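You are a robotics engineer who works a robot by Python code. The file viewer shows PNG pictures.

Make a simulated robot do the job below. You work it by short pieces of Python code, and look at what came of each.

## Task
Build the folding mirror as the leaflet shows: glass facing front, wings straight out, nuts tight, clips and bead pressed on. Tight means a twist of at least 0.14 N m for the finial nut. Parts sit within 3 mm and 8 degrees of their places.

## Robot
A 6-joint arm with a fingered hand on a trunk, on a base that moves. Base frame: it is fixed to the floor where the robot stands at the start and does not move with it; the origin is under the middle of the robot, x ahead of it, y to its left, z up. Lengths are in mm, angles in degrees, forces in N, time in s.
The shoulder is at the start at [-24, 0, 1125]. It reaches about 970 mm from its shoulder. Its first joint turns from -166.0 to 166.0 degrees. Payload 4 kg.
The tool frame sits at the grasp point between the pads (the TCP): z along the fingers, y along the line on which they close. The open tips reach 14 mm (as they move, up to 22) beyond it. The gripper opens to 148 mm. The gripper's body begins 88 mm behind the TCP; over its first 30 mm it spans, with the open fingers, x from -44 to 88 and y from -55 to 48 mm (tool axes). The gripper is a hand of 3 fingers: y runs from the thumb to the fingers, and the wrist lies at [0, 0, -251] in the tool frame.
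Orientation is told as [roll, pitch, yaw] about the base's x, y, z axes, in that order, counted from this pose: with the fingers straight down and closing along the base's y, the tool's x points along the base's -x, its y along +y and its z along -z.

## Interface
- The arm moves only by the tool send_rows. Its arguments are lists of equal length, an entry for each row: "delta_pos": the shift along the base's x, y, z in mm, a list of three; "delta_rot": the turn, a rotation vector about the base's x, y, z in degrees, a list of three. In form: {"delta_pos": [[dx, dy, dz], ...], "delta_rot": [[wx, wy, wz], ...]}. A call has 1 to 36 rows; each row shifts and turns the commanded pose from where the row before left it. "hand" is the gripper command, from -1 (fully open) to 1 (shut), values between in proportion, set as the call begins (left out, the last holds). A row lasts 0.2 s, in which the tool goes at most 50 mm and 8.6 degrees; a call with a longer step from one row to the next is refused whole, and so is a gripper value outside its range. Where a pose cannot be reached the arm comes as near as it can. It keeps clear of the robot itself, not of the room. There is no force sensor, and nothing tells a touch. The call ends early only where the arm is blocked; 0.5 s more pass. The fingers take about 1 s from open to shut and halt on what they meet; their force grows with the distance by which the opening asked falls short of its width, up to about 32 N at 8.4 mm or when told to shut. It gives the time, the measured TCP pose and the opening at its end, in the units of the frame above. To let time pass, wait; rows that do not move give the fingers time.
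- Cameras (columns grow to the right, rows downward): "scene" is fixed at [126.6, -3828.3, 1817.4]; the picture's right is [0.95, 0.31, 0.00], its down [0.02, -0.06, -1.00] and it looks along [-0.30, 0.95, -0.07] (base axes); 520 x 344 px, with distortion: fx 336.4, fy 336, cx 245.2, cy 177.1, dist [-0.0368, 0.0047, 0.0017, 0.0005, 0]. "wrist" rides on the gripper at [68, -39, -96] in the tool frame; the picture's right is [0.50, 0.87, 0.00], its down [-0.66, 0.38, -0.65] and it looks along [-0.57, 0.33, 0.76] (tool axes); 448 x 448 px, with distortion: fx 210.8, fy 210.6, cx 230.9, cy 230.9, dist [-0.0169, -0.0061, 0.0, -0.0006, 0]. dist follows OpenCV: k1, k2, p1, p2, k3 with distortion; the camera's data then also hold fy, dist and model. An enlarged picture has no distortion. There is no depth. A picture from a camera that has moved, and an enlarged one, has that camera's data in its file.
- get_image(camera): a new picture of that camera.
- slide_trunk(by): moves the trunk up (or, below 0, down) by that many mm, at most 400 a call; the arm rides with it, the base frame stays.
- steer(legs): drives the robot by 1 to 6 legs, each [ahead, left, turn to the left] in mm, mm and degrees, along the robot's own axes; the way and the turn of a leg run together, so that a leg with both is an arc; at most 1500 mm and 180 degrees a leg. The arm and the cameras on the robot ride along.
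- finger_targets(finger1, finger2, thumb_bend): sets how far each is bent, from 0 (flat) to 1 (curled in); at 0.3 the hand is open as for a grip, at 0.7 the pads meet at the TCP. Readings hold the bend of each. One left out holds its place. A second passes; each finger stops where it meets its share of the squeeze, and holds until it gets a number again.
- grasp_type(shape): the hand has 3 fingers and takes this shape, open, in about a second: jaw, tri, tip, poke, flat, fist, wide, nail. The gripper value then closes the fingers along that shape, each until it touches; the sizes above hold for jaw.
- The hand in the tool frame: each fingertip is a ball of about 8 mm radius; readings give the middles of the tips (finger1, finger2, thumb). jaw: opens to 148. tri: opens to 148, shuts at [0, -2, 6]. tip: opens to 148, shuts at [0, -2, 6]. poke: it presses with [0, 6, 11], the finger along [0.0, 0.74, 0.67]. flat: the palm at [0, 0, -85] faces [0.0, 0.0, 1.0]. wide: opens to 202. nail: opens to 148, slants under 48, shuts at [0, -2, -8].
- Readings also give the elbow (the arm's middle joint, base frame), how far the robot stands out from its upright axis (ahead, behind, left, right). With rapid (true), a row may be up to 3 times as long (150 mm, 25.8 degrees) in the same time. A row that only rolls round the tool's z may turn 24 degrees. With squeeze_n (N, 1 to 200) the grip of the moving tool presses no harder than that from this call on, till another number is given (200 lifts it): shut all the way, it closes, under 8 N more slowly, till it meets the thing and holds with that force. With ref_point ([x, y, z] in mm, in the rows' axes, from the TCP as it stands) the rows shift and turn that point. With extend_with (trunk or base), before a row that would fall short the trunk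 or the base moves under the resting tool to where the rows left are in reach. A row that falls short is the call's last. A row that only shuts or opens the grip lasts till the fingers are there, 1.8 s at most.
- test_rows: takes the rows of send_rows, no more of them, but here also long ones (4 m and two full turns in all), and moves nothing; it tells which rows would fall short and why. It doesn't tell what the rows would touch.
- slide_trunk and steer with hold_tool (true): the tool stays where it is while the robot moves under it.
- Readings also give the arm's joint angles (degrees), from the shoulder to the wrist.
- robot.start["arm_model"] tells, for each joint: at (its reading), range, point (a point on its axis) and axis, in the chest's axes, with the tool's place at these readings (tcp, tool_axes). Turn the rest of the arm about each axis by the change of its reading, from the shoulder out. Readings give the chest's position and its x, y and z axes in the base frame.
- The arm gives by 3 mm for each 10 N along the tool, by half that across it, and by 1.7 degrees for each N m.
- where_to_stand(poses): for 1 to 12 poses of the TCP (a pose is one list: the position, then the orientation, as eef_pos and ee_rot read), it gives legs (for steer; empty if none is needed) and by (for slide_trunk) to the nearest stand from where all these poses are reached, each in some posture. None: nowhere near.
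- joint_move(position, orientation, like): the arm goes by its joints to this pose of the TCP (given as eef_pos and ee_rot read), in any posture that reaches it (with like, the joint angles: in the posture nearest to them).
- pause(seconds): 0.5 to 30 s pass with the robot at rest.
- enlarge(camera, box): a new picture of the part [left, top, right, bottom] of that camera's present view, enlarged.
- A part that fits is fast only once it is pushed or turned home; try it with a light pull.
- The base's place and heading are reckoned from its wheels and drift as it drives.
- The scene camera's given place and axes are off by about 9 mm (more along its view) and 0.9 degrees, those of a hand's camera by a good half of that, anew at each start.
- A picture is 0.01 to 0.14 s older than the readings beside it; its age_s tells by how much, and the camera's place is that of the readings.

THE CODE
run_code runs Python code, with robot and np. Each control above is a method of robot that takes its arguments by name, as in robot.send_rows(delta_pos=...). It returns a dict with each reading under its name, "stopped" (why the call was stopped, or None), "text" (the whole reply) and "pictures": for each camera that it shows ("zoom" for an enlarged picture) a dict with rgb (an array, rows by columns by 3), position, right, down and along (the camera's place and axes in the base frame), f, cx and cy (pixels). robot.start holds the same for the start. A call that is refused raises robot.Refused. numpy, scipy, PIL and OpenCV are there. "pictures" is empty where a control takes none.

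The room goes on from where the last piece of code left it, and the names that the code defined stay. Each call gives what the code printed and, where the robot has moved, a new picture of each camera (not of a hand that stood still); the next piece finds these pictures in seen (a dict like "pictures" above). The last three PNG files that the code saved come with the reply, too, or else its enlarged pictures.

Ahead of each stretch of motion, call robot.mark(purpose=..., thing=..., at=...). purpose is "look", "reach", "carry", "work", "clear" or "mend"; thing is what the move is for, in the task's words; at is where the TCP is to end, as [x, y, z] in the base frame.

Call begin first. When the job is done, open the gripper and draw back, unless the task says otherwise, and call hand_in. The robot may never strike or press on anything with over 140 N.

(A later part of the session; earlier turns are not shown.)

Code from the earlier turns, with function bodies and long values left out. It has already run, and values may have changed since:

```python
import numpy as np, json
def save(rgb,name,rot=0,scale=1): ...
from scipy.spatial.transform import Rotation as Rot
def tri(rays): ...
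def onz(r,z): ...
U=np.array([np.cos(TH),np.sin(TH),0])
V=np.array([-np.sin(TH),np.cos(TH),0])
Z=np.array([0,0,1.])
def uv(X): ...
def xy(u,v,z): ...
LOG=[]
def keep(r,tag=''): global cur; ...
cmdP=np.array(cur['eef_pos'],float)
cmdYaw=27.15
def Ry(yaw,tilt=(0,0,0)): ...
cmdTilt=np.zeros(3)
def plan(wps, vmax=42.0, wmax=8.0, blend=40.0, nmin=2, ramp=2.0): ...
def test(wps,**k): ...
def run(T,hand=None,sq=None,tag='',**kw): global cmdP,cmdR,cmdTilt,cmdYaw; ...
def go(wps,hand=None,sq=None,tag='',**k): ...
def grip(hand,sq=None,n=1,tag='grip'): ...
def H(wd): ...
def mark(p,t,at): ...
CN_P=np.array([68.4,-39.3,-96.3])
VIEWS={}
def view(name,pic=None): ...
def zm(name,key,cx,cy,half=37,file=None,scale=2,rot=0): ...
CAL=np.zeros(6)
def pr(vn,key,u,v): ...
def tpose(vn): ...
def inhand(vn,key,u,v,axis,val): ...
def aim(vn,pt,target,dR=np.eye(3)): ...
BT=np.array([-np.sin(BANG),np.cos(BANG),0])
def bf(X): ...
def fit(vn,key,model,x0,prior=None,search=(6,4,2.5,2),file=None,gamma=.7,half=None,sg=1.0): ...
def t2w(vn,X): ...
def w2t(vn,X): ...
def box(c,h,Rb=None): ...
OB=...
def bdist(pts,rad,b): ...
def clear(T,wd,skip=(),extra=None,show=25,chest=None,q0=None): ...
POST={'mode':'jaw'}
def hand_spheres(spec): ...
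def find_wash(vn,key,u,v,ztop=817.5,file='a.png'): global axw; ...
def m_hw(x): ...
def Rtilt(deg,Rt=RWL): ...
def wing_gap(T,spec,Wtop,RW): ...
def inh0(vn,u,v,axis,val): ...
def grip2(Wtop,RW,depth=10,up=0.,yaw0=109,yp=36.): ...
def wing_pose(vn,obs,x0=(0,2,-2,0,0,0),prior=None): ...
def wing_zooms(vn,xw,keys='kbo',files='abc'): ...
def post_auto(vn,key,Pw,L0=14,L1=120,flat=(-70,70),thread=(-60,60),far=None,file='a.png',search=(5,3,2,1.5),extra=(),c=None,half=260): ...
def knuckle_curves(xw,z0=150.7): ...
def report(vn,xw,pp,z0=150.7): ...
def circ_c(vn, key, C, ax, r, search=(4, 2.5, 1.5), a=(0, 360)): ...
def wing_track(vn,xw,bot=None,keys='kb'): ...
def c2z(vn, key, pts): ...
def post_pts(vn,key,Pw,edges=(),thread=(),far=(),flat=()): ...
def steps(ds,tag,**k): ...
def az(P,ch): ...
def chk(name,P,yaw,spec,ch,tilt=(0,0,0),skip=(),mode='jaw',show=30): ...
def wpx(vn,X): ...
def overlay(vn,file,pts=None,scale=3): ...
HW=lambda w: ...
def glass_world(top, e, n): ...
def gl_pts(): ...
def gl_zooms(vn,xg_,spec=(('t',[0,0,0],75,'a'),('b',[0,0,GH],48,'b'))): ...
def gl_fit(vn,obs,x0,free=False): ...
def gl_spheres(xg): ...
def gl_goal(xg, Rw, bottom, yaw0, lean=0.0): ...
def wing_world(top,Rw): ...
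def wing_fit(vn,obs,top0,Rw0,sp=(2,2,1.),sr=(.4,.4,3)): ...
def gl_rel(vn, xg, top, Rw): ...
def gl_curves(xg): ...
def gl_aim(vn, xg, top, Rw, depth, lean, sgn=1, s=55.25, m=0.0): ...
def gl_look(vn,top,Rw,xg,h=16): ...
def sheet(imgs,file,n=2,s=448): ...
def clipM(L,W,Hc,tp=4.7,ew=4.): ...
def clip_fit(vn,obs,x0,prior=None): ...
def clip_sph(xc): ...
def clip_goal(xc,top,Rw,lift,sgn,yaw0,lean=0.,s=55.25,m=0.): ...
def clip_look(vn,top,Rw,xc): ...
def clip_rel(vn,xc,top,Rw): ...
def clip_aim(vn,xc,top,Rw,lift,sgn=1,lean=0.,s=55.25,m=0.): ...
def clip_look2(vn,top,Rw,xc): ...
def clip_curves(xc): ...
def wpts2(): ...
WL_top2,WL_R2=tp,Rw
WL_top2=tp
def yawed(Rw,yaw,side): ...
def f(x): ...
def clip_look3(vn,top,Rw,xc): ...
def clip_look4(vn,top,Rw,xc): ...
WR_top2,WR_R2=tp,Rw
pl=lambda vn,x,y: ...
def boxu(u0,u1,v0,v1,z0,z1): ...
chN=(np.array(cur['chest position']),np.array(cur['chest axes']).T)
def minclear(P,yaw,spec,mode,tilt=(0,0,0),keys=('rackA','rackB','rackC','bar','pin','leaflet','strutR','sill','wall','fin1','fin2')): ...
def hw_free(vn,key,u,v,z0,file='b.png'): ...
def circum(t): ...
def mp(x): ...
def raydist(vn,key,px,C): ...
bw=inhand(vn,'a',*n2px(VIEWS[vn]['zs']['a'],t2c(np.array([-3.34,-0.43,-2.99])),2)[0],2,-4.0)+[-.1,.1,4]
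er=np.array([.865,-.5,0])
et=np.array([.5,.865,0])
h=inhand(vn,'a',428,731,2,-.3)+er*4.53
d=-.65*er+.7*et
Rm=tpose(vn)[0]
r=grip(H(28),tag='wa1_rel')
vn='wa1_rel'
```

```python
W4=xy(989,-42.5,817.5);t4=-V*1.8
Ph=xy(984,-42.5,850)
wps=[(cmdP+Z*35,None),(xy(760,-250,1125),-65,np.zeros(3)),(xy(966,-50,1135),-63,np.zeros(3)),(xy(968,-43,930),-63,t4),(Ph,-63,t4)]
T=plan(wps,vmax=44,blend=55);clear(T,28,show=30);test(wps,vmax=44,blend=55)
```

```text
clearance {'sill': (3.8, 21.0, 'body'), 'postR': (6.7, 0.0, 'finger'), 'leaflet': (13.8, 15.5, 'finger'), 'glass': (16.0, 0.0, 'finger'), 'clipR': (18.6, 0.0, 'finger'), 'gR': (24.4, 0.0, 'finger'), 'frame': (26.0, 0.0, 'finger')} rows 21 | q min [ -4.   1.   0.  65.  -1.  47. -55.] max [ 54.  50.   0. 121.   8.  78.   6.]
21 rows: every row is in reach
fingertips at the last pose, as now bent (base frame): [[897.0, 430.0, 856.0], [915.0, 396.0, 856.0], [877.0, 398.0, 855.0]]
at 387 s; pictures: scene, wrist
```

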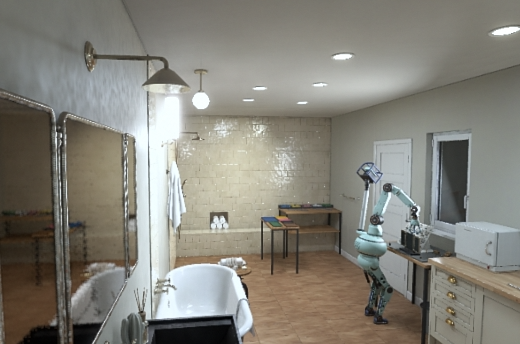

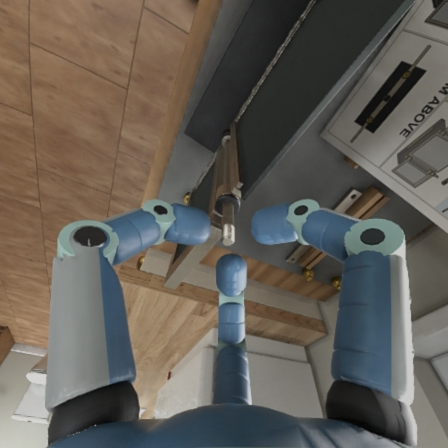

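```python
Ph=xy(979,-42.5,848);wps[-1]=(Ph,-63,t4)
T=plan(wps,vmax=44,blend=55);clear(T,28,show=15)
mark('reach','washer',W4-3*Z)
r=run(T,tag='wa4_hov')
vn='wa4_hov';view(vn)['sp']=(1.5,.2)
n=wpx(vn,W4)[0][0];print(n);zm(vn,'a',n[0],n[1],30,'a.png')
```

```text
clearance {'postR': (6.7, 0.0, 'finger'), 'sill': (8.7, 20.5, 'body'), 'leaflet': (13.4, 15.5, 'finger')} rows 21 | q min [ -4.   1.   0.  65.  -1.  46. -55.] max [ 54.  49.   0. 121.   8.  78.   6.]
wa4_hov t 391.3 pos [891.8, 408.9, 843.2] uv [980.24 -40.54 843.2 ] rot [1.7, -0.1, -63.1] w 27.3 j [-4.4, 49.7, 0.0, 74.7, -1.2, 46.4, 6.3] stop None
   err(meas-cmd) uv [ 1.24  1.96 -4.8 ] rot [-0.13  0.04 -0.1 ] chest [336.9, 59.3, 1130.1]
[240.13 213.27]
at 391 s; pictures: scene, wrist, a.png
```

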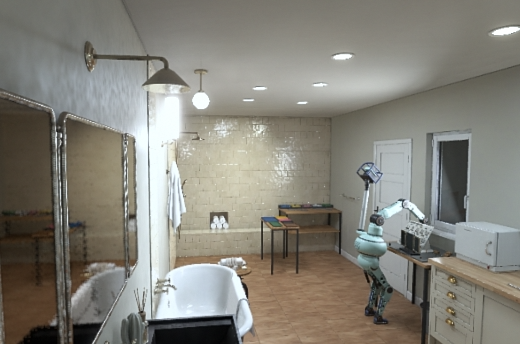

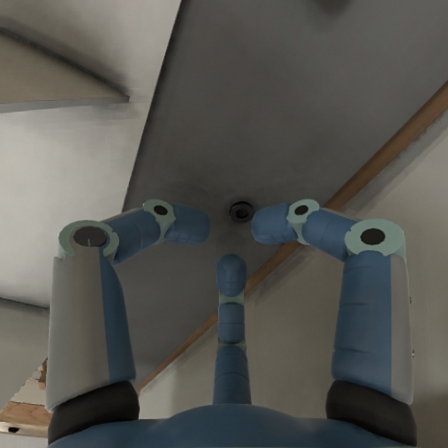

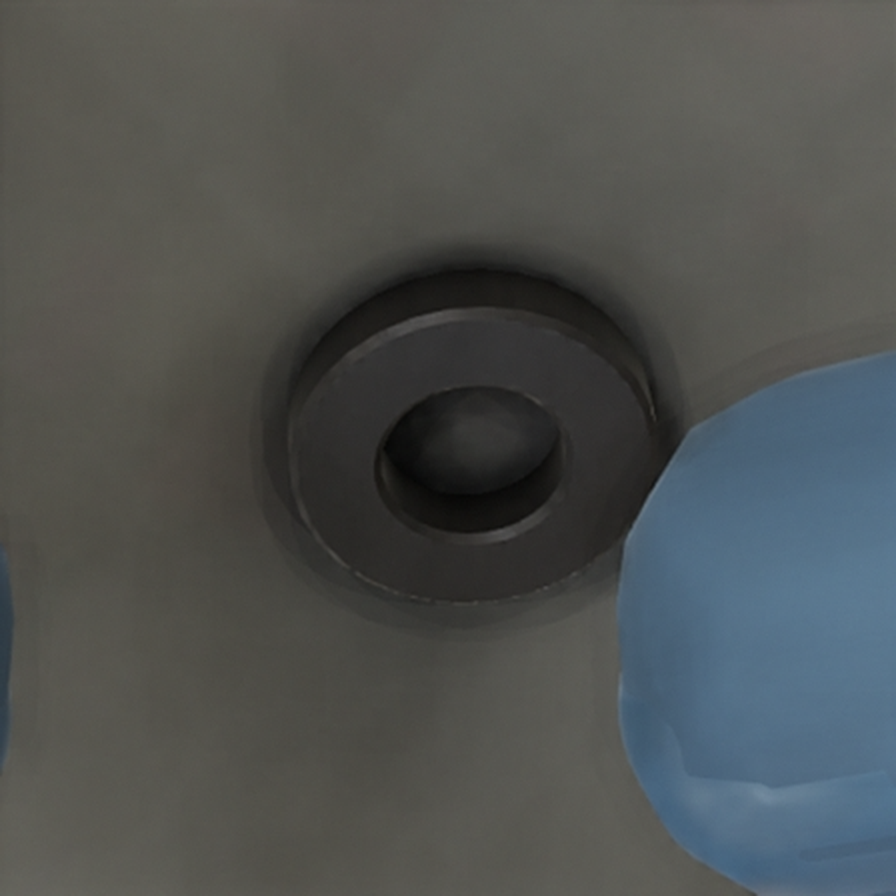

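```python
print(tpose(vn)[1][2])
xw=find_wash(vn,'a',472,464,file='b.png');W4=t2w(vn,xw[:3])
tgt=W4*[1,1,0]+Z*817.2-np.r_[xy(.8,1.2,0)]
T=plan([(tgt+Z*13-U*2,None),(tgt,None)],vmax=9,blend=6);clear(T,28,show=20)
r=run(T,tag='wa4_down');print(r['fingertips'])
vn='wa4_down';view(vn)['sp']=(1.5,.2);zm(vn,'a',231,228,45,'a.png');print(tpose(vn)[1][2],w2t(vn,W4))
```

```text
843.441305350836
washer [-0.68  9.86 26.21  9.08  4.45  3.62] rms 0.43 world [990.32 -42.42 817.52]
clearance {'sill': (6.8, 6.0, 'body'), 'leaflet': (17.7, 6.0, 'arm')} rows 6 | q min [-4. 49.  0. 71. -1. 46.  6.] max [-4. 54.  0. 75. -1. 46.  6.]
wa4_down t 392.8 pos [900.9, 408.7, 814.3] uv [988.25 -44.85 814.3 ] rot [1.6, -0.1, -63.1] w 27.3 j [-4.1, 53.7, 0.0, 71.4, -1.1, 45.7, 5.9] stop None
   err(meas-cmd) uv [-1.27 -1.23 -2.9 ] rot [-0.18  0.13 -0.1 ] chest [336.9, 59.3, 1130.1]
[[19.4, 11.3, -8.2], [-19.1, 11.6, -8.1], [0.0, -21.3, -8.0]]
815.1893674812211 [ 2.54  1.72 -2.29]
at 393 s; pictures: scene, wrist, b.png, a.png
```

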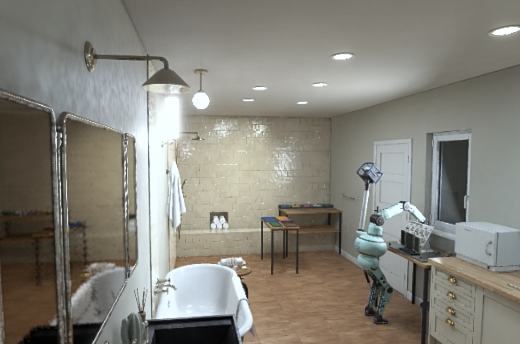

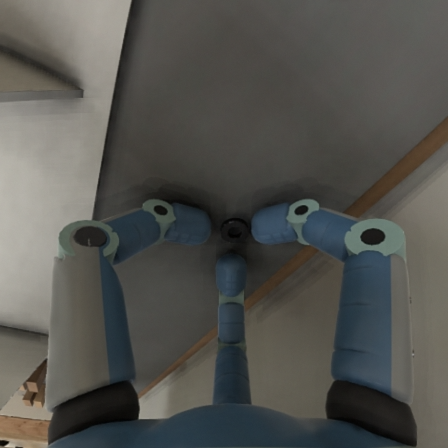

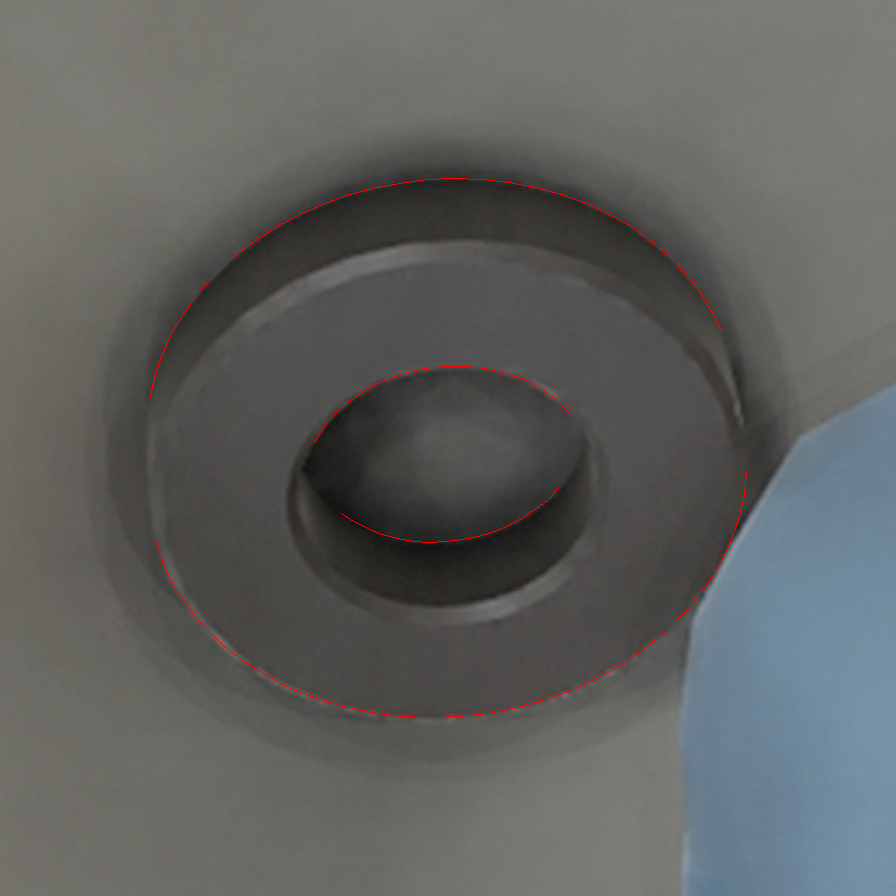

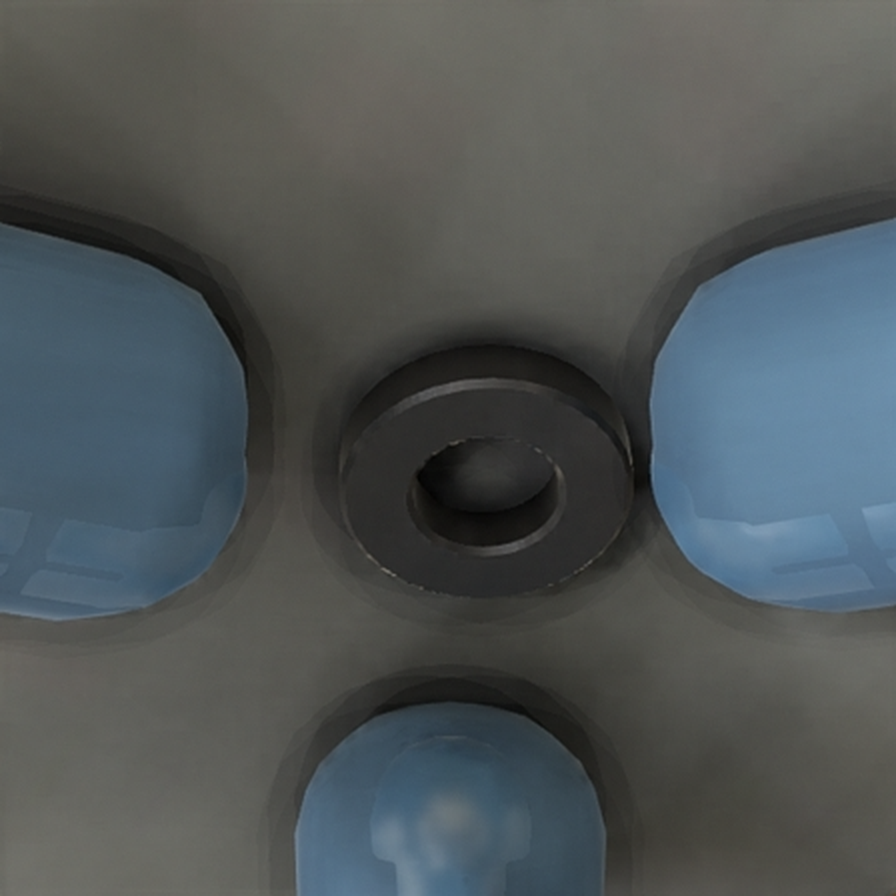

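```python
c=inhand(vn,'a',486,495,2,-2.6);print(c)
d=tpose(vn)[0]@np.r_[c[:2]*.85,0]-Z*.9
r=steps([d],'wa4_touch')
r=grip(1,sq=5,tag='wa4_grip');print(r['fingertips'])
mark('carry','washer',WL_top2+Z*35)
r=steps([Z*4,Z*12-U*1,Z*20-U*4,Z*28-U*8],'wa4_lift');print(r['fingertips'])
vn='wa4_lift';view(vn)['sp']=(1.5,.2);zm(vn,'a',231,228,37,'a.png')
```

```text
[ 2.41  1.52 -2.6 ]
wa4_touch t 393.2 pos [901.4, 411.8, 813.1] uv [990.11 -42.31 813.1 ] rot [1.7, -0.1, -63.1] w 27.3 j [-4.2, 54.0, 0.0, 70.9, -1.2, 45.9, 6.1] stop None
   err(meas-cmd) uv [-0.71 -0.74 -3.23] rot [-0.13  0.04 -0.1 ] chest [337.0, 59.4, 1130.1]
wa4_grip t 394.7 pos [901.4, 411.9, 813.1] uv [990.15 -42.22 813.1 ] rot [1.7, -0.1, -63.1] w 12.0 j [-4.2, 54.0, 0.0, 70.9, -1.2, 45.8, 6.1] stop None
   err(meas-cmd) uv [-0.66 -0.65 -3.23] rot [-0.13  0.04 -0.1 ] chest [336.9, 59.3, 1130.1]
[[11.3, 7.4, -7.1], [-11.1, 6.2, -8.3], [0.1, -15.7, -7.9]]
wa4_lift t 395.9 pos [894.0, 408.4, 841.8] uv [981.97 -41.98 841.8 ] rot [1.8, -0.2, -63.1] w 12.5 j [-4.3, 50.0, 0.0, 74.1, -1.2, 46.6, 6.1] stop None
   err(meas-cmd) uv [-0.84 -0.41 -2.53] rot [-0.18 -0.09 -0.1 ] chest [336.8, 59.2, 1130.1]
[[11.9, 7.3, -9.7], [-11.1, 6.2, -8.3], [0.1, -15.7, -7.9]]
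at 396 s; pictures: scene, wrist, a.png
```

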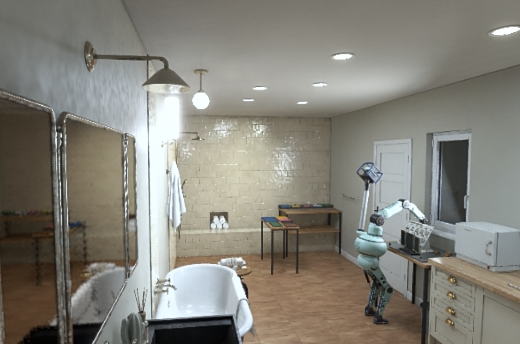

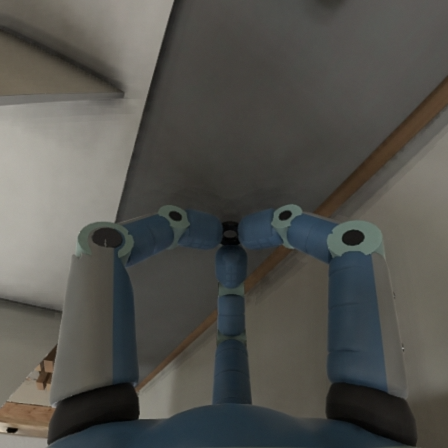

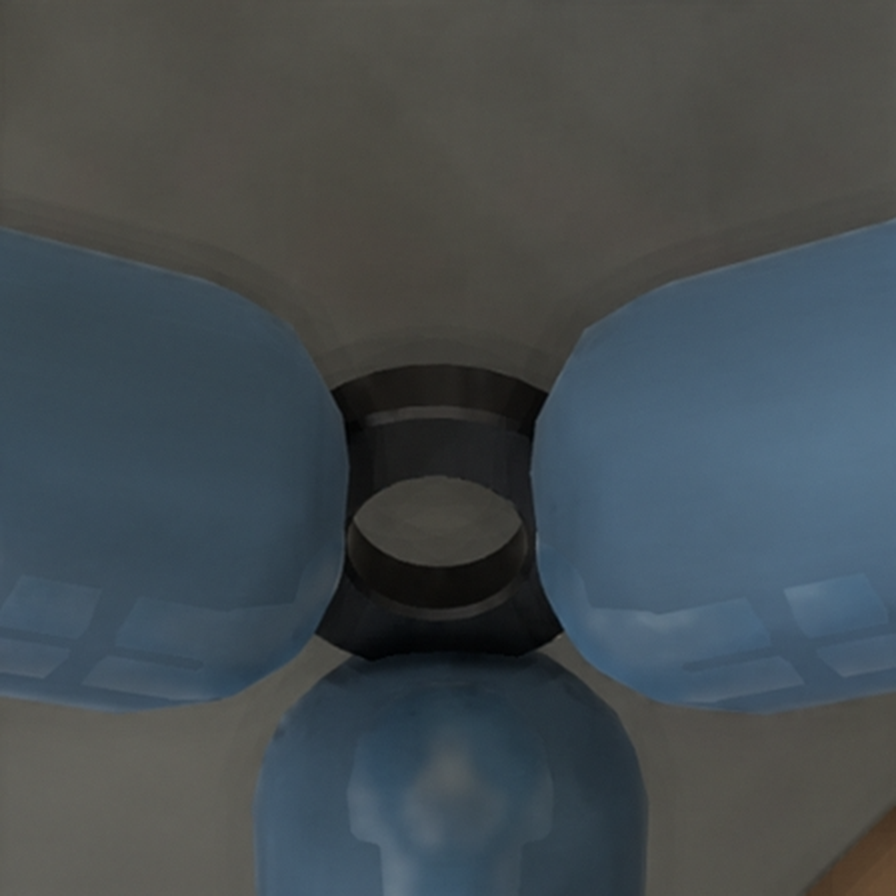

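```python
bw=inhand(vn,'a',438,547,2,-4.0)+[0,0,4];print(bw)
PLt=WL_top2*[1,1,0]+Z*1042.3;print(uv(PLt))
Pp=PLt+Z*15-Ry(-63)@[bw[0],bw[1],0]
wps=[(xy(968,-43,930),-63,t4),(xy(966,-50,1135),-63,np.zeros(3)),(xy(760,-160,1130),-63,np.zeros(3)),(Pp+Z*35+U*15,-63,np.zeros(3)),(Pp,-63,np.zeros(3))]
T=plan(wps,vmax=42,blend=55,ramp=2.5);clear(T,13,show=20)
r=run(T,tag='wa4_post');print(r['fingertips'])
vn='wa4_post';view(vn)['sp']=(1.5,.2);zm(vn,'a',229,220,28,'a.png');print(tpose(vn)[1][2])
```

```text
[-0.32 -0.21  0.  ]
[ 630.39 -225.88 1042.3 ]
clearance {'sill': (5.8, 1.0, 'body'), 'postL': (13.8, 19.0, 'finger'), 'leaflet': (16.9, 5.5, 'finger')} rows 19 | q min [ -4. -11.   0.  65.  -1.  47. -30.] max [ 28.  50.   0. 134.   5.  78.   6.]
wa4_post t 400.2 pos [665.3, 81.5, 1055.6] uv [ 629.79 -229.42 1055.6 ] rot [0.1, 0.0, -63.0] w 11.8 j [28.9, -10.4, 0.0, 134.2, 4.8, 49.7, -30.8] stop None
   err(meas-cmd) uv [-0.82 -3.86 -1.7 ] rot [ 0.05 -0.09  0.  ] chest [336.9, 59.3, 1130.1]
[[13.3, 6.0, -8.3], [-11.1, 6.2, -8.3], [-0.4, -13.8, -9.1]]
1055.7545226713044
at 400 s; pictures: scene, wrist, a.png
```

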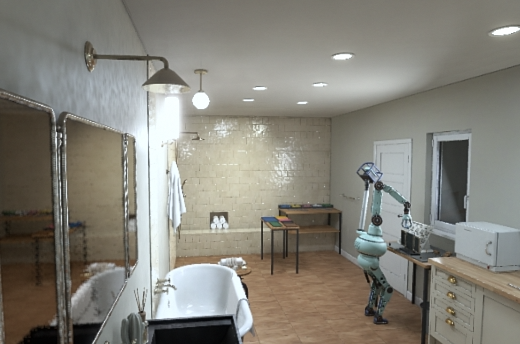

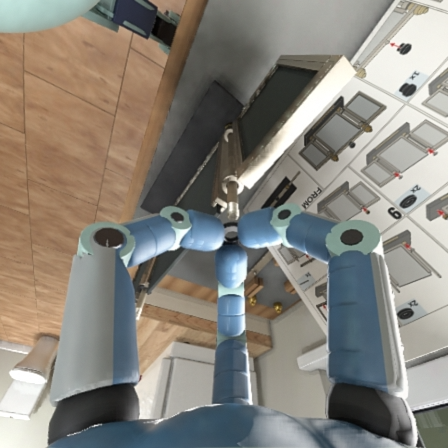

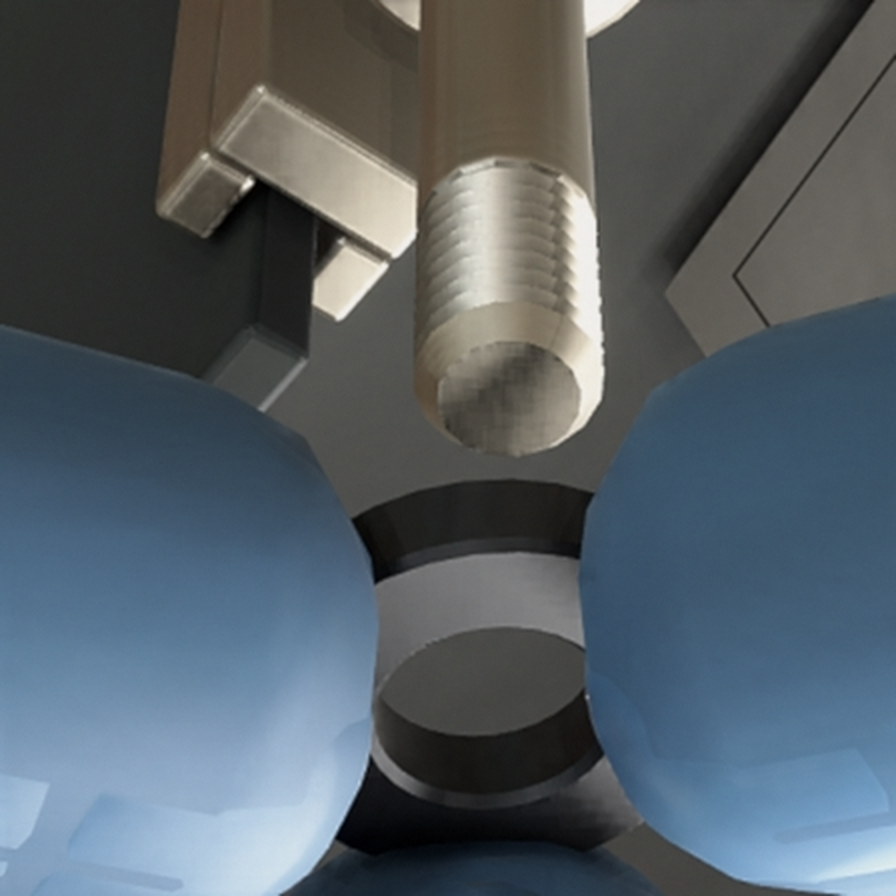

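```python
def hw_tilt(vn,key,u,v,z0,t0=(0,0),file='b.png'):
    C0=inhand(vn,key,u,v,2,z0)
    xs,rms=fit(vn,key,m_hw,np.r_[C0,t0],prior=lambda x:[(x[2]-z0)/1.],file=file,search=(8,5,3,2,1.5))
    ax=Rot.from_rotvec(np.radians([xs[3],xs[4],0])).apply([0,0,1.]);b=xs[:3]+4*ax;print('held',xs,'rms',round(rms,2),'bottom',b,'axis',ax);return xs,b,ax
for t0 in ((0,0),(6,-4),(-6,4)):
    xs,b,ax=hw_tilt(vn,'a',490,714,-4,t0,file='b.png')
```

```text
held [-1.94  1.89 -1.94  4.89 -0.89] rms 0.33 bottom [-2.    1.55  2.04] axis [-0.02 -0.09  1.  ]
held [-1.95  1.89 -1.93  4.88 -0.89] rms 0.33 bottom [-2.01  1.55  2.05] axis [-0.02 -0.09  1.  ]
held [-1.93  1.88 -1.96  4.9  -0.89] rms 0.33 bottom [-1.99  1.54  2.03] axis [-0.02 -0.09  1.  ]
at 400 s; pictures: b.png
```

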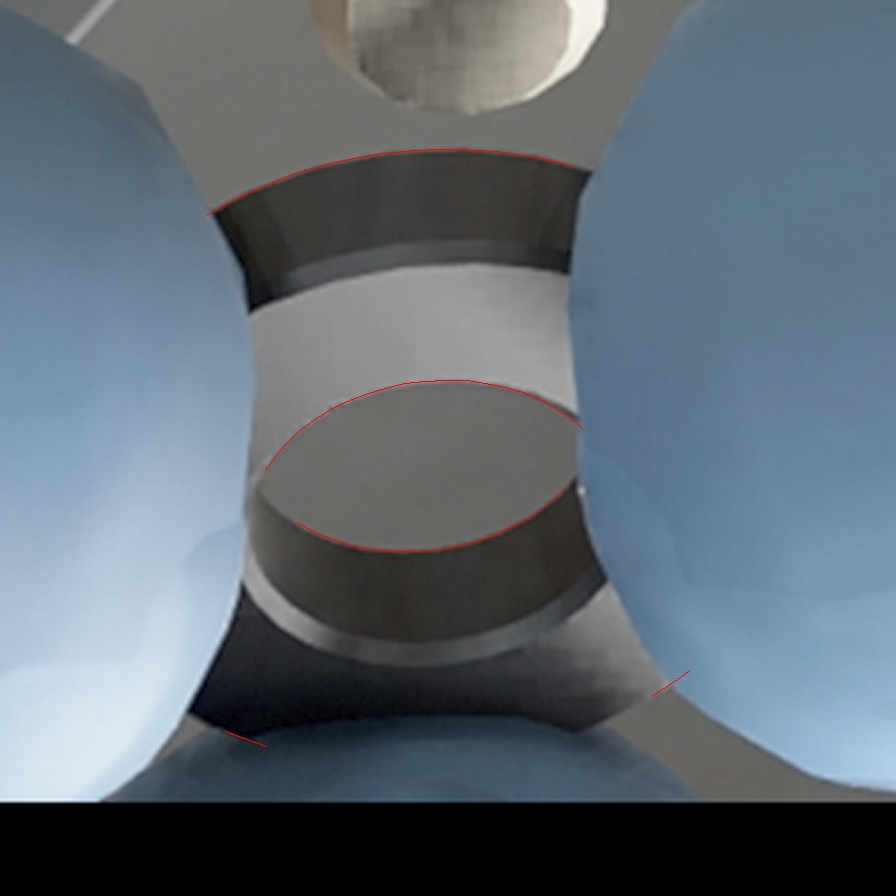

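```python
cam0=CN_P+CAL[:3]
top=cam0+(xs[:3]-cam0)*(-3.2-cam0[2])/(xs[2]-cam0[2]);bw=top+4*ax;print(bw)
pp=inhand(vn,'a',509,398,2,13.4);print(pp,uv(t2w(vn,pp)))
Rm=tpose(vn)[0];a=Rm@ax;rv=np.cross(a,-Z)*.85
w=aim(vn,bw,t2w(vn,pp)+Z*3.5,Rot.from_rotvec(rv).as_matrix());print(uv(w[0]-cmdP),w[1:])
r=go([w],vmax=5,wmax=2.5,tag='wa4_near');print(r['fingertips'])
vn='wa4_near';view(vn)['sp']=(1.5,.2);zm(vn,'a',229,222,28,'a.png');print(tpose(vn)[1][2])
```

```text
[-1.02  0.97  0.78]
[ 1.96  0.58 13.4 ] [ 630.62 -227.79 1042.36]
[-0.45  2.98 -9.17] (np.float64(-63.0), array([ 2.55, -3.36,  0.  ]))
wa4_near t 401.3 pos [663.0, 85.0, 1047.8] uv [ 629.33 -225.26 1047.8 ] rot [4.1, 0.5, -62.9] w 11.9 j [30.1, -12.1, 0.0, 137.7, 8.8, 44.9, -35.0] stop None
   err(meas-cmd) uv [-0.83 -2.68 -0.33] rot [-0.24 -0.06  0.07] chest [337.0, 59.3, 1130.1]
[[11.9, 6.0, -8.1], [-11.1, 6.2, -8.3], [-0.4, -13.8, -9.1]]
1048.1925076509688
at 401 s; pictures: scene, wrist, a.png
```

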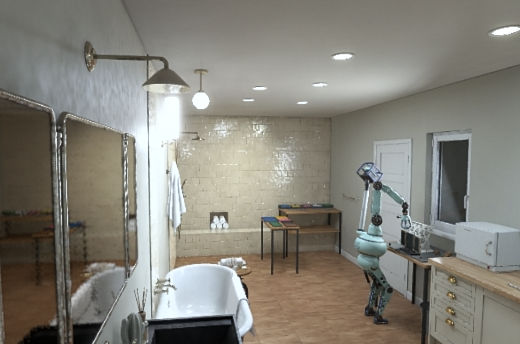

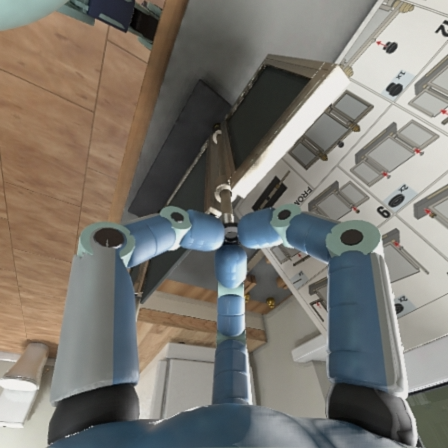

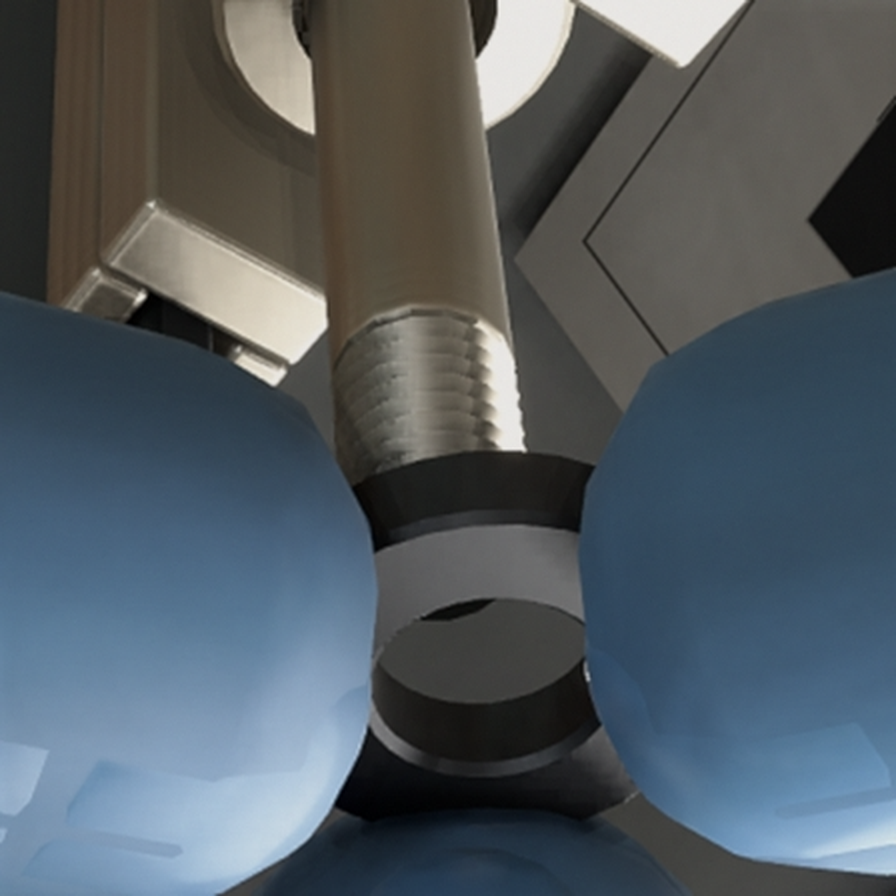

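```python
def post_near(vn,key,thread_px,Pz=1042.3,far_px=None,zt=None):
    # thread_px: the nearest point of the thread's lower end; far_px: the far edge of the tip's flat
    Rm,P=tpose(vn);up=Rm.T@Z;o=cam0;res=[]
    z0=(Pz-(P[2] if zt is None else zt))
    for px,dz,rr in ((thread_px,-11.8,-3.95),(far_px,0,2.9)):
        if px is None: continue
        d=inhand(vn,key,*px,2,0)-o;X=o+d*(z0+dz-o@up)/(d@up);h=-(d-up*(d@up));h/=np.linalg.norm(h)
        res.append(X+h*rr-up*dz)
    return res,up
ps,up=post_near(vn,'a',(417,307),far_px=(440,621))
for p in ps: q=p-bw;print(p,'radial',round((q-up*(q@up))@er,2),'trans',round((q-up*(q@up))@et,2),'gap',round(-q@up,2))
```

```text
[-3.12  0.24  5.9 ] radial -1.59 trans -1.34 gap 5.17
[-3.67  0.25  5.89] radial -2.07 trans -1.6 gap 5.17
at 401 s; pictures: none, as the robot has not moved
```

```python
d=tpose(vn)[0]@(-1.5*er-1.45*et);d[2]=0
r=steps([d*.8-Z*1,d-Z*2.8],'wa4_n2');print(r['fingertips'])
vn='wa4_n2';view(vn)['sp']=(1.5,.2);zm(vn,'a',229,222,28,'a.png');print(tpose(vn)[1][2])
```

```text
wa4_n2 t 402.0 pos [661.5, 83.8, 1043.8] uv [ 627.45 -225.65 1043.8 ] rot [4.0, 0.6, -62.9] w 11.9 j [30.4, -11.6, 0.0, 137.9, 9.0, 44.2, -35.4] stop None
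   err(meas-cmd) uv [-2.22 -1.04 -1.53] rot [-0.2   0.07  0.07] chest [337.0, 59.3, 1130.1]
[[11.9, 6.0, -8.1], [-11.1, 6.2, -8.3], [-0.4, -13.8, -9.1]]
1044.0200342046833
at 402 s; pictures: scene, wrist, a.png
```

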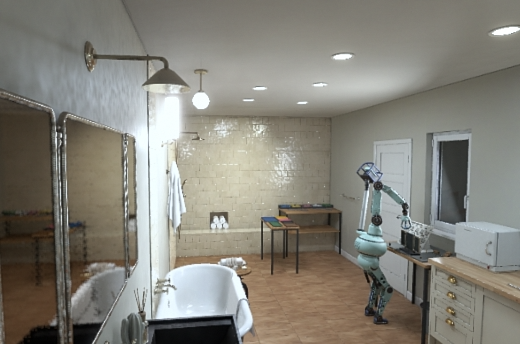

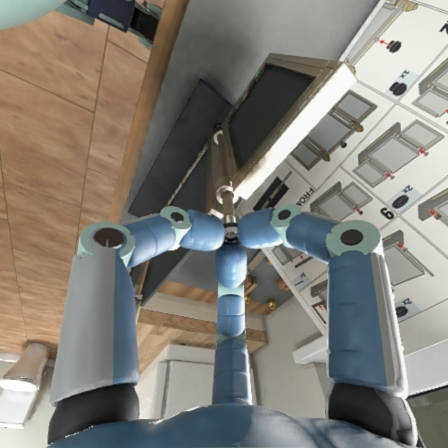

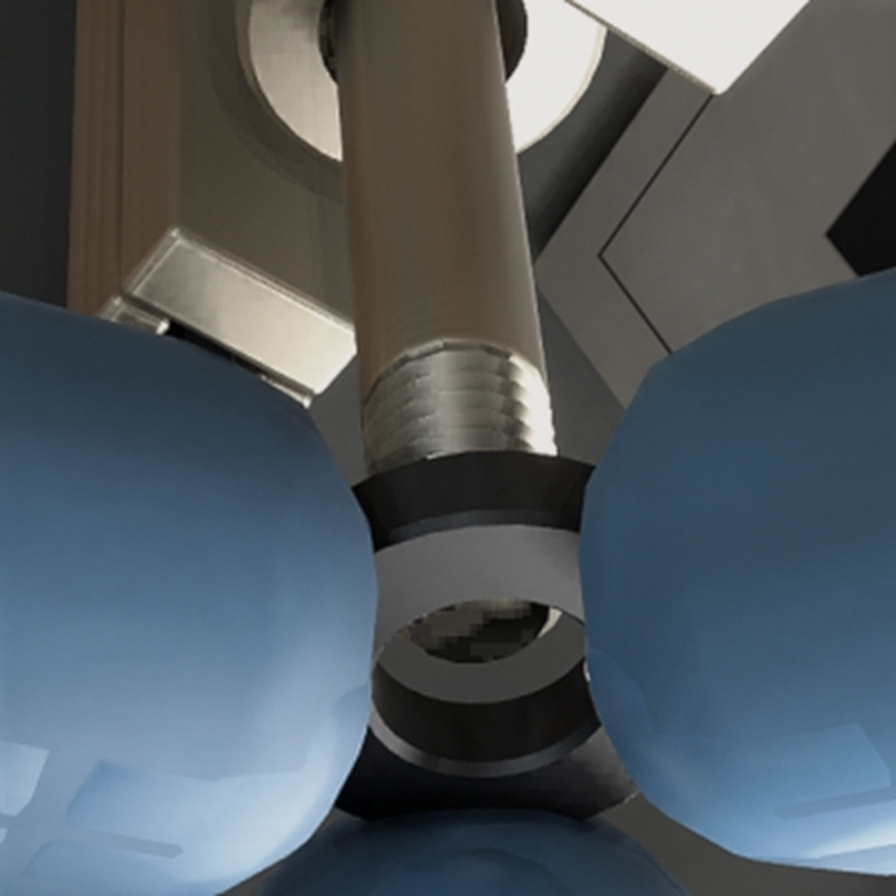

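```python
ps,up=post_near(vn,'a',(447,341),far_px=(474,662))
for p in ps: q=p-bw;print(p,'radial',round((q-up*(q@up))@er,2),'trans',round((q-up*(q@up))@et,2),'gap',round(-q@up,2))
q=np.mean(ps,0)-bw;q=q-up*(q@up)
if np.linalg.norm(q)<1.0:
    d=tpose(vn)[0]@q*.6;d[2]=0
    r=steps([d-Z*1.5,d-Z*4],'wa4_in');print(r['fingertips'])
    vn='wa4_in';view(vn)['sp']=(1.5,.2);zm(vn,'a',229,222,28,'a.png');print(tpose(vn)[1][2])
```

```text
[-1.35  0.77  1.76] radial -0.21 trans -0.28 gap 0.99
[-1.77  0.72  1.75] radial -0.54 trans -0.53 gap 0.99
wa4_in t 402.9 pos [662.8, 84.4, 1039.0] uv [ 628.88 -225.7  1039.  ] rot [4.0, 0.5, -62.9] w 7.9 j [30.3, -11.1, 0.0, 138.3, 9.2, 43.2, -35.6] stop None
   err(meas-cmd) uv [-0.69 -0.78 -2.33] rot [-0.28  0.02  0.07] chest [337.0, 59.3, 1130.1]
[[8.0, 4.3, -11.0], [-6.7, 4.4, -9.5], [0.2, -11.0, -10.2]]
1039.735804253667
at 403 s; pictures: scene, wrist, a.png
```

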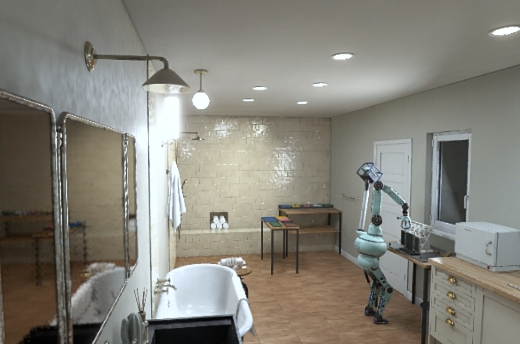

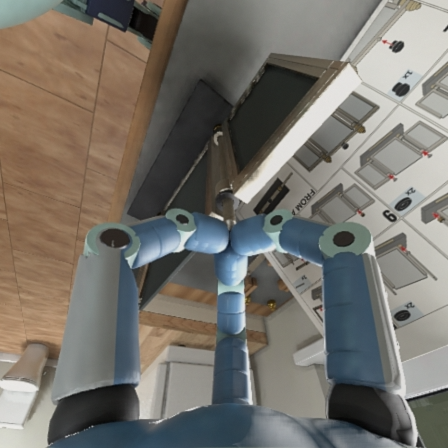

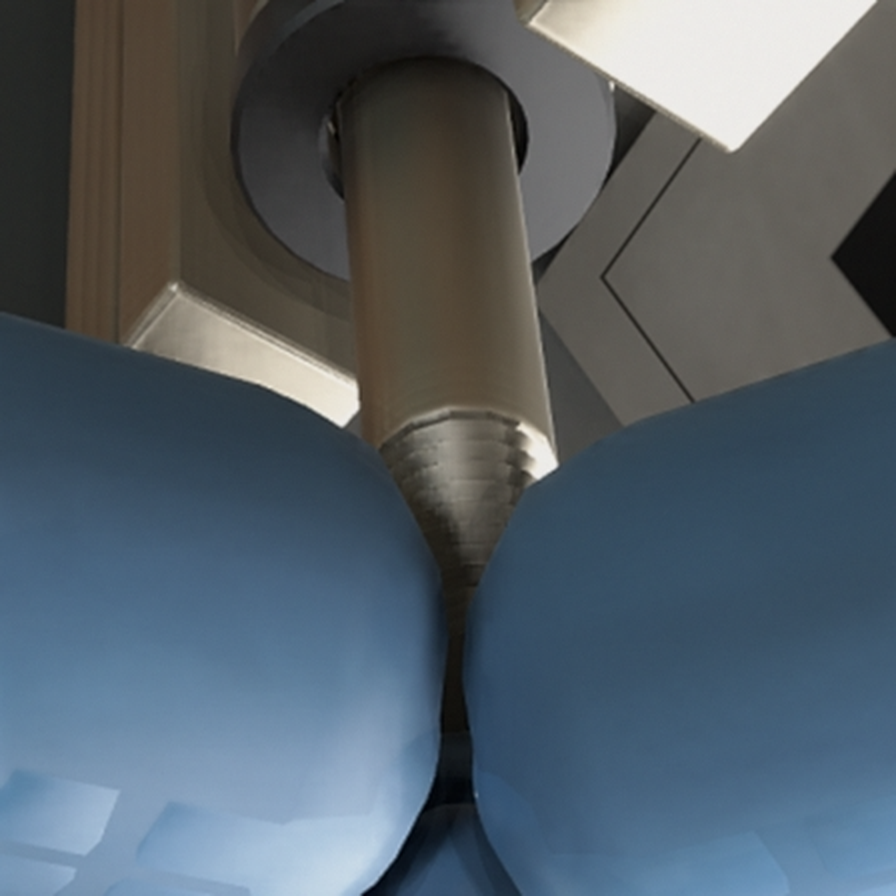

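```python
zm(vn,'k',226,196,22,'a.png')
X,e=tri([pr('gB_lift','sp1',2*244,2*254),pr('c1_wing','lo',268,733)]);print('sp1',uv(X),e,bf(X));S1=onz(pr('c1_wing','lo',268,733),827.6);print(uv(S1))
Rw=yawed(WR_R2,19.5,-1)
OB['wR']=box(WR_top2+Rw@[0,-55.2,67.7],[5.9,44.9,83.2],Rw);Rw=yawed(WL_R2,19.5,1);OB['wL']=box(WL_top2+Rw@[0,-55.2,67.7],[5.9,44.9,83.2],Rw)
for k in ('wR_in','wR_out','wR_rail','wL_in','wL_out','wL_rail','gR','gL','clipR','clipL'): OB.pop(k,None)
print('wing end',uv(WR_top2+yawed(WR_R2,19.5,-1)@[0,-100.1,0]))
res=[]
for D in (24,28,32,36,40):
  for al in range(-90,91,10):
    e=Rot.from_rotvec([0,0,np.radians(al)]).apply(-BT);P=S1*[1,1,0]+e*D+Z*830
    ang=np.degrees(np.arctan2(-e[1],-e[0]))
    for nm,y in (('th',ang+90),('f1',ang-180+30),('f2',ang-180+150)):
        y=(y+275)%360-275
        POST['mode']='jaw';S=hand_spheres(2*(D+20-8));pts=P+S[:,:3]@Ry(y).T
        c=min(bdist(pts,S[:,3],OB[k]).min() for k in ('wR','base'));res.append((D,al,nm,round(y),round(c,1)))
for D in (24,28,32,36,40): print(sorted([r for r in res if r[0]==D],key=lambda r:-r[4])[:6])
for yaw in (-123,-63,-3): chk('sp4',xy(955,71,830),yaw,32,chN)
```

```text
sp1 [ 593.54 -527.14  828.96] [0.33, 0.33] [   4.81 -214.71  828.96]
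[ 593.47 -528.07  827.6 ]
wing end [ 594.   -500.73 1002.77]
[(24, -40, 'th', -201, np.float64(0.6)), (24, -40, 'f1', -81, np.float64(0.6)), (24, -40, 'f2', 39, np.float64(0.6)), (24, 50, 'th', -111, np.float64(-0.0)), (24, 50, 'f1', 9, np.float64(-0.0)), (24, 50, 'f2', -231, np.float64(-0.0))]
[(28, -40, 'th', -201, np.float64(3.4)), (28, -40, 'f1', -81, np.float64(3.4)), (28, -40, 'f2', 39, np.float64(3.4)), (28, 50, 'th', -111, np.float64(3.0)), (28, 50, 'f1', 9, np.float64(3.0)), (28, 50, 'f2', -231, np.float64(3.0))]
[(32, -50, 'th', -211, np.float64(4.7)), (32, -50, 'f1', -91, np.float64(4.7)), (32, -50, 'f2', 29, np.float64(4.7)), (32, 60, 'th', -101, np.float64(4.4)), (32, 60, 'f1', 19, np.float64(4.4)), (32, 60, 'f2', -221, np.float64(4.4))]
[(36, -50, 'th', -211, np.float64(7.3)), (36, -50, 'f1', -91, np.float64(7.3)), (36, -50, 'f2', 29, np.float64(7.3)), (36, 60, 'th', -101, np.float64(7.0)), (36, 60, 'f1', 19, np.float64(7.0)), (36, 60, 'f2', -221, np.float64(7.0))]
[(40, -60, 'th', -221, np.float64(8.2)), (40, -60, 'f2', 19, np.float64(8.2)), (40, 70, 'f1', 29, np.float64(8.2)), (40, 70, 'f2', -211, np.float64(8.2)), (40, -50, 'th', -211, np.float64(7.0)), (40, -50, 'f1', -91, np.float64(7.0))]
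sp4        err 0.0 [-15.  52.   0.  73.  -3.  48.  78.] {'sill': (23, 'cam'), 'leaflet': (10, 'arm'), 'strutL': (21, 'finger'), 'foot': (16, 'finger')}
sp4        err 0.0 [-15.  52.   0.  73.  -3.  48.  18.] {'leaflet': (10, 'arm'), 'foot': (4, 'finger')}
sp4        err 0.0 [-15.  52.   0.  73.  -3.  48. -42.] {'leaflet': (10, 'arm'), 'strutL': (21, 'finger'), 'foot': (16, 'finger')}
at 403 s; pictures: a.png
```

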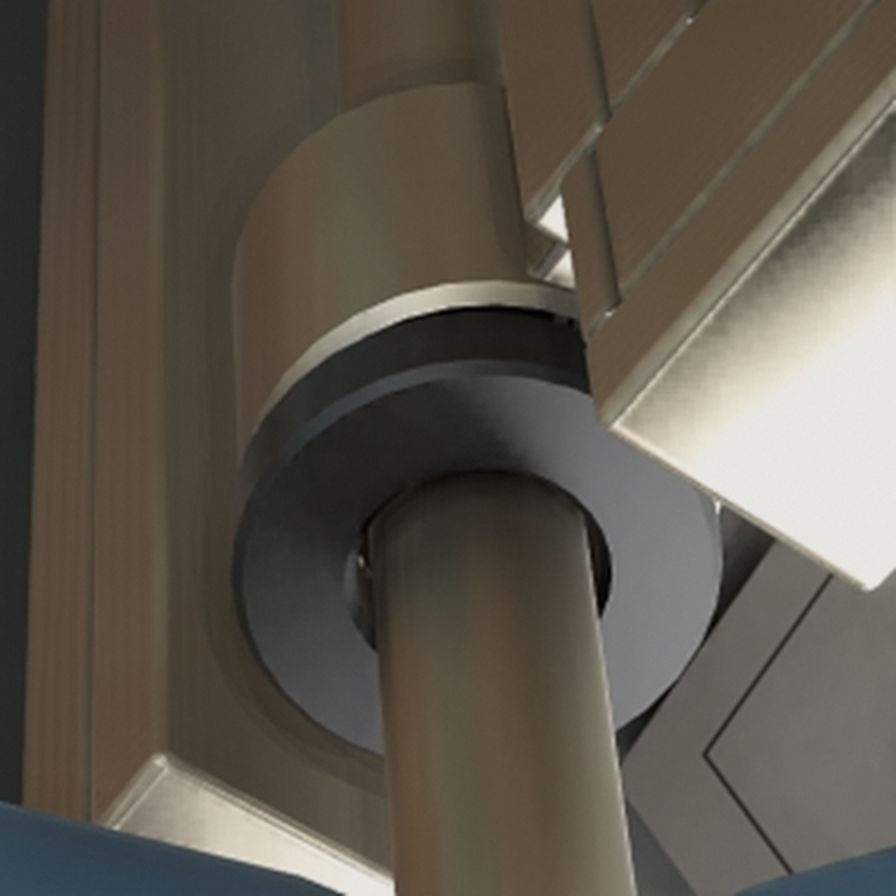

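```python
import inspect
print(cmdP,uv(cmdP),cmdYaw,cmdTilt)
print(cur.keys())
```

```text
[ 663.06   85.41 1041.33] [ 629.57 -224.92 1041.33] -63.0 [ 2.55 -3.36  0.  ]
dict_keys(['stopped', 'text', 't', 'eef_pos', 'ee_rot', 'gripper_width', 'shape', 'bend', 'fingertips', 'joint angles', 'elbow', "joints allow a turn about the tool's z of", 'trunk travel left (down, up)', 'robot x, y, heading', 'stands out', 'chest position', 'chest axes', 'pictures'])
at 403 s; pictures: none, as the robot has not moved
```

```python
print(list(VIEWS.keys()))
for k,v in VIEWS.items(): 
    if any('sp' in kk for kk in v['zs']): print(k,list(v['zs'].keys()))
print([ (t,uv(np.array(r['eef_pos'])).round(1).tolist(),r['ee_rot'],r['gripper_width']) for t,r in LOG if 'sp' in t or 's1' in t or 's2' in t][:40])
v=view('now0'); save(v['pic']['rgb'],'a.png',scale=2)
s=robot.get_image(camera='scene')['pictures']['scene']; 
print({k:(np.round(b[0],1).tolist() if hasattr(b,'__len__') else b) for k,b in OB.items()})
```

```text
['gC_over', 'w0', 'w1', 'w2', 'gC_grip', 'mid1', 'base1', 'base2', 'base3', 'base4', 'base5', 'base6', 'base7', 'base8', 'base9', 'base10', 'base11', 'sp2_over', 'sp2_grip', 'sp2_post', 'sp2_on', 'sp3_over', 'sp3_grip', 'sp3_post', 'sp3_on', 'nail0', 'nail1', 'nail2', 'wa2_over', 'wa2_over2', 'wa2_over3', 'wa2_press', 'wa2_d1', 'wa2_over4', 'wa2_d2', 'wa2_d3', 'wa2_hov', 'wa2_hov2', 'wa2_hov3', 'wa2_down', 'wa2_grip', 'wa2_lift', 'wa2_post', 'wa2_on', 'wa2_on2', 'wa2_rel', 'wa3_over', 'wa3_d1', 'wa3_d2', 'wa3_hov', 'wa3_grip', 'wa3_post', 'wa3_on', 'wa3_on2', 'm1', 'm2', 'm3', 'm4', 'w1_hov', 'w1_down', 'w1_grip', 'w1_re', 'w1_adv', 'w1_grip2', 'w1_lift', 'w1_post', 'w1_near', 'w1_in', 'w1_up', 'w1_mat', 'w1_set', 'w1_rel', 'w1_hov2', 'w1_hov3', 'w1_down3', 'w1_grip3', 'w1_lift3',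 'w1_post3', 'w1_near3', 'w1_near4', 'w1_in4', 'w1_in5', 'w1_in6', 'w1_in7', 'w1_top', 'w1_top2', 'w1_top3', 'w1_low', 'w1_done', 'B0', 'w2_hov', 'w2_down', 'w2_lift', 'w2_post', 'w2_near', 'w2_in', 'w2_top', 'w2_top2', 'w2_low', 'w2_done', 'gA_hov', 'gA_down', 'gA_grip', 'gA_lift', 'g1_re', 'gA_down2', 'gA_grip2', 'gA_lift2', 'gA_h', 'gA_n', 'gA_n2', 'gA_in', 'gA_in2', 'gA_low', 'gA_seat', 'gA_rel', 'gB_hov', 'gB_down', 'gB_grip', 'gB_lift', 'gB_h', 'gB_n', 'gB_n2', 'gB_in', 'gB_in2', 'gB_low', 'gB_seat', 'gB_rel', 'c2_hov', 'c2_down', 'c2_grip', 'c2_sq', 'c2_wing', 'c2_near', 'c2_in', 'c2_in2', 'c2_in3', 'c2_press', 'c2_pull', 'c2_rel', 'c1_hov', 'c1_down', 'c1_sq', 'c1_lift', 'c1_wing', 'c1_near', 'c1_n2', 'c1_in', 'c1_press', 'c1_pull', 'c1_rel', 'wa1_hov', 'wa1_press', 'wa1_drag', 'wa1_hov2', 'wa1_down', 'wa1_lift', 'wa1_post', 'wa1_near', 'wa1_in', 'wa1_rel', 'wa4_hov', 'wa4_down', 'wa4_lift', 'wa4_post', 'wa4_near', 'wa4_n2', 'wa4_in']
gB_hov ['t', 'b', 'f1', 'f2', 'sp1', 'wa1', 'clip2']
gB_grip ['t', 'clip2', 'wa4', 'sp1']
gB_lift ['t', 'b', 'clip2', 'wa4', 'sp1', 'f1', 'f2']
[('over sp2', [803.9, -577.7, 865.3], [0.0, 0.1, 57.1], 32.0), ('at sp2', [806.9, -577.5, 830.5], [0.0, 0.1, 57.1], 32.0), ('spacer on post', [605.5, -400.9, 1050.7], [0.0, 0.1, 57.1], 14.5), ('over sp3', [968.3, -365.7, 865.0], [0.0, 0.2, 57.1], 31.7), ('at sp3', [976.0, -359.8, 829.8], [0.0, 0.2, 57.1], 31.7), ('spacer on L', [628.6, -226.3, 1041.9], [0.0, 0.1, 57.1], 11.7)]
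{'sill': [1002.8, 398.7, 981.5], 'wall': [1171.5, 204.1, 1200.0], 'leaflet': [777.2, 243.4, 947.0], 'strutR': [880.5, 127.7, 857.0], 'strutL': [745.0, 393.6, 857.0], 'counter': [1210.9, -627.7, 440.0], 'appl': [1265.2, -497.3, 1040.0], 'rackA': [957.9, 42.4, 827.5], 'rackB': [1021.8, -82.9, 827.5], 'rackC': [1070.1, 20.5, 827.5], 'frame': [692.8, 0.9, 922.0], 'glass': [692.8, 0.9, 927.8], 'postR': [721.8, -82.2, 939.5], 'postL': [663.8, 84.0, 939.5], 'base': [692.8, 0.9, 824.8], 'dowel1': [864.4, 39.2, 830.0], 'dowel2': [924.8, -81.5, 830.0], 'bar': [970.7, -48.2, 819.3], 'fin1': [1082.1, -118.1, 828.0], 'fin2': [1160.0, -75.0, 828.0], 'foot': [796.2, 252.5, 816.0], 'bead': [514.8, 234.2, 830.0], 'pin': [970.4, -47.6, 828.5], 'wR': [741.4, -133.6, 935.5], 'wL': [645.9, 136.7, 935.8]}
at 403 s; pictures: a.png
```

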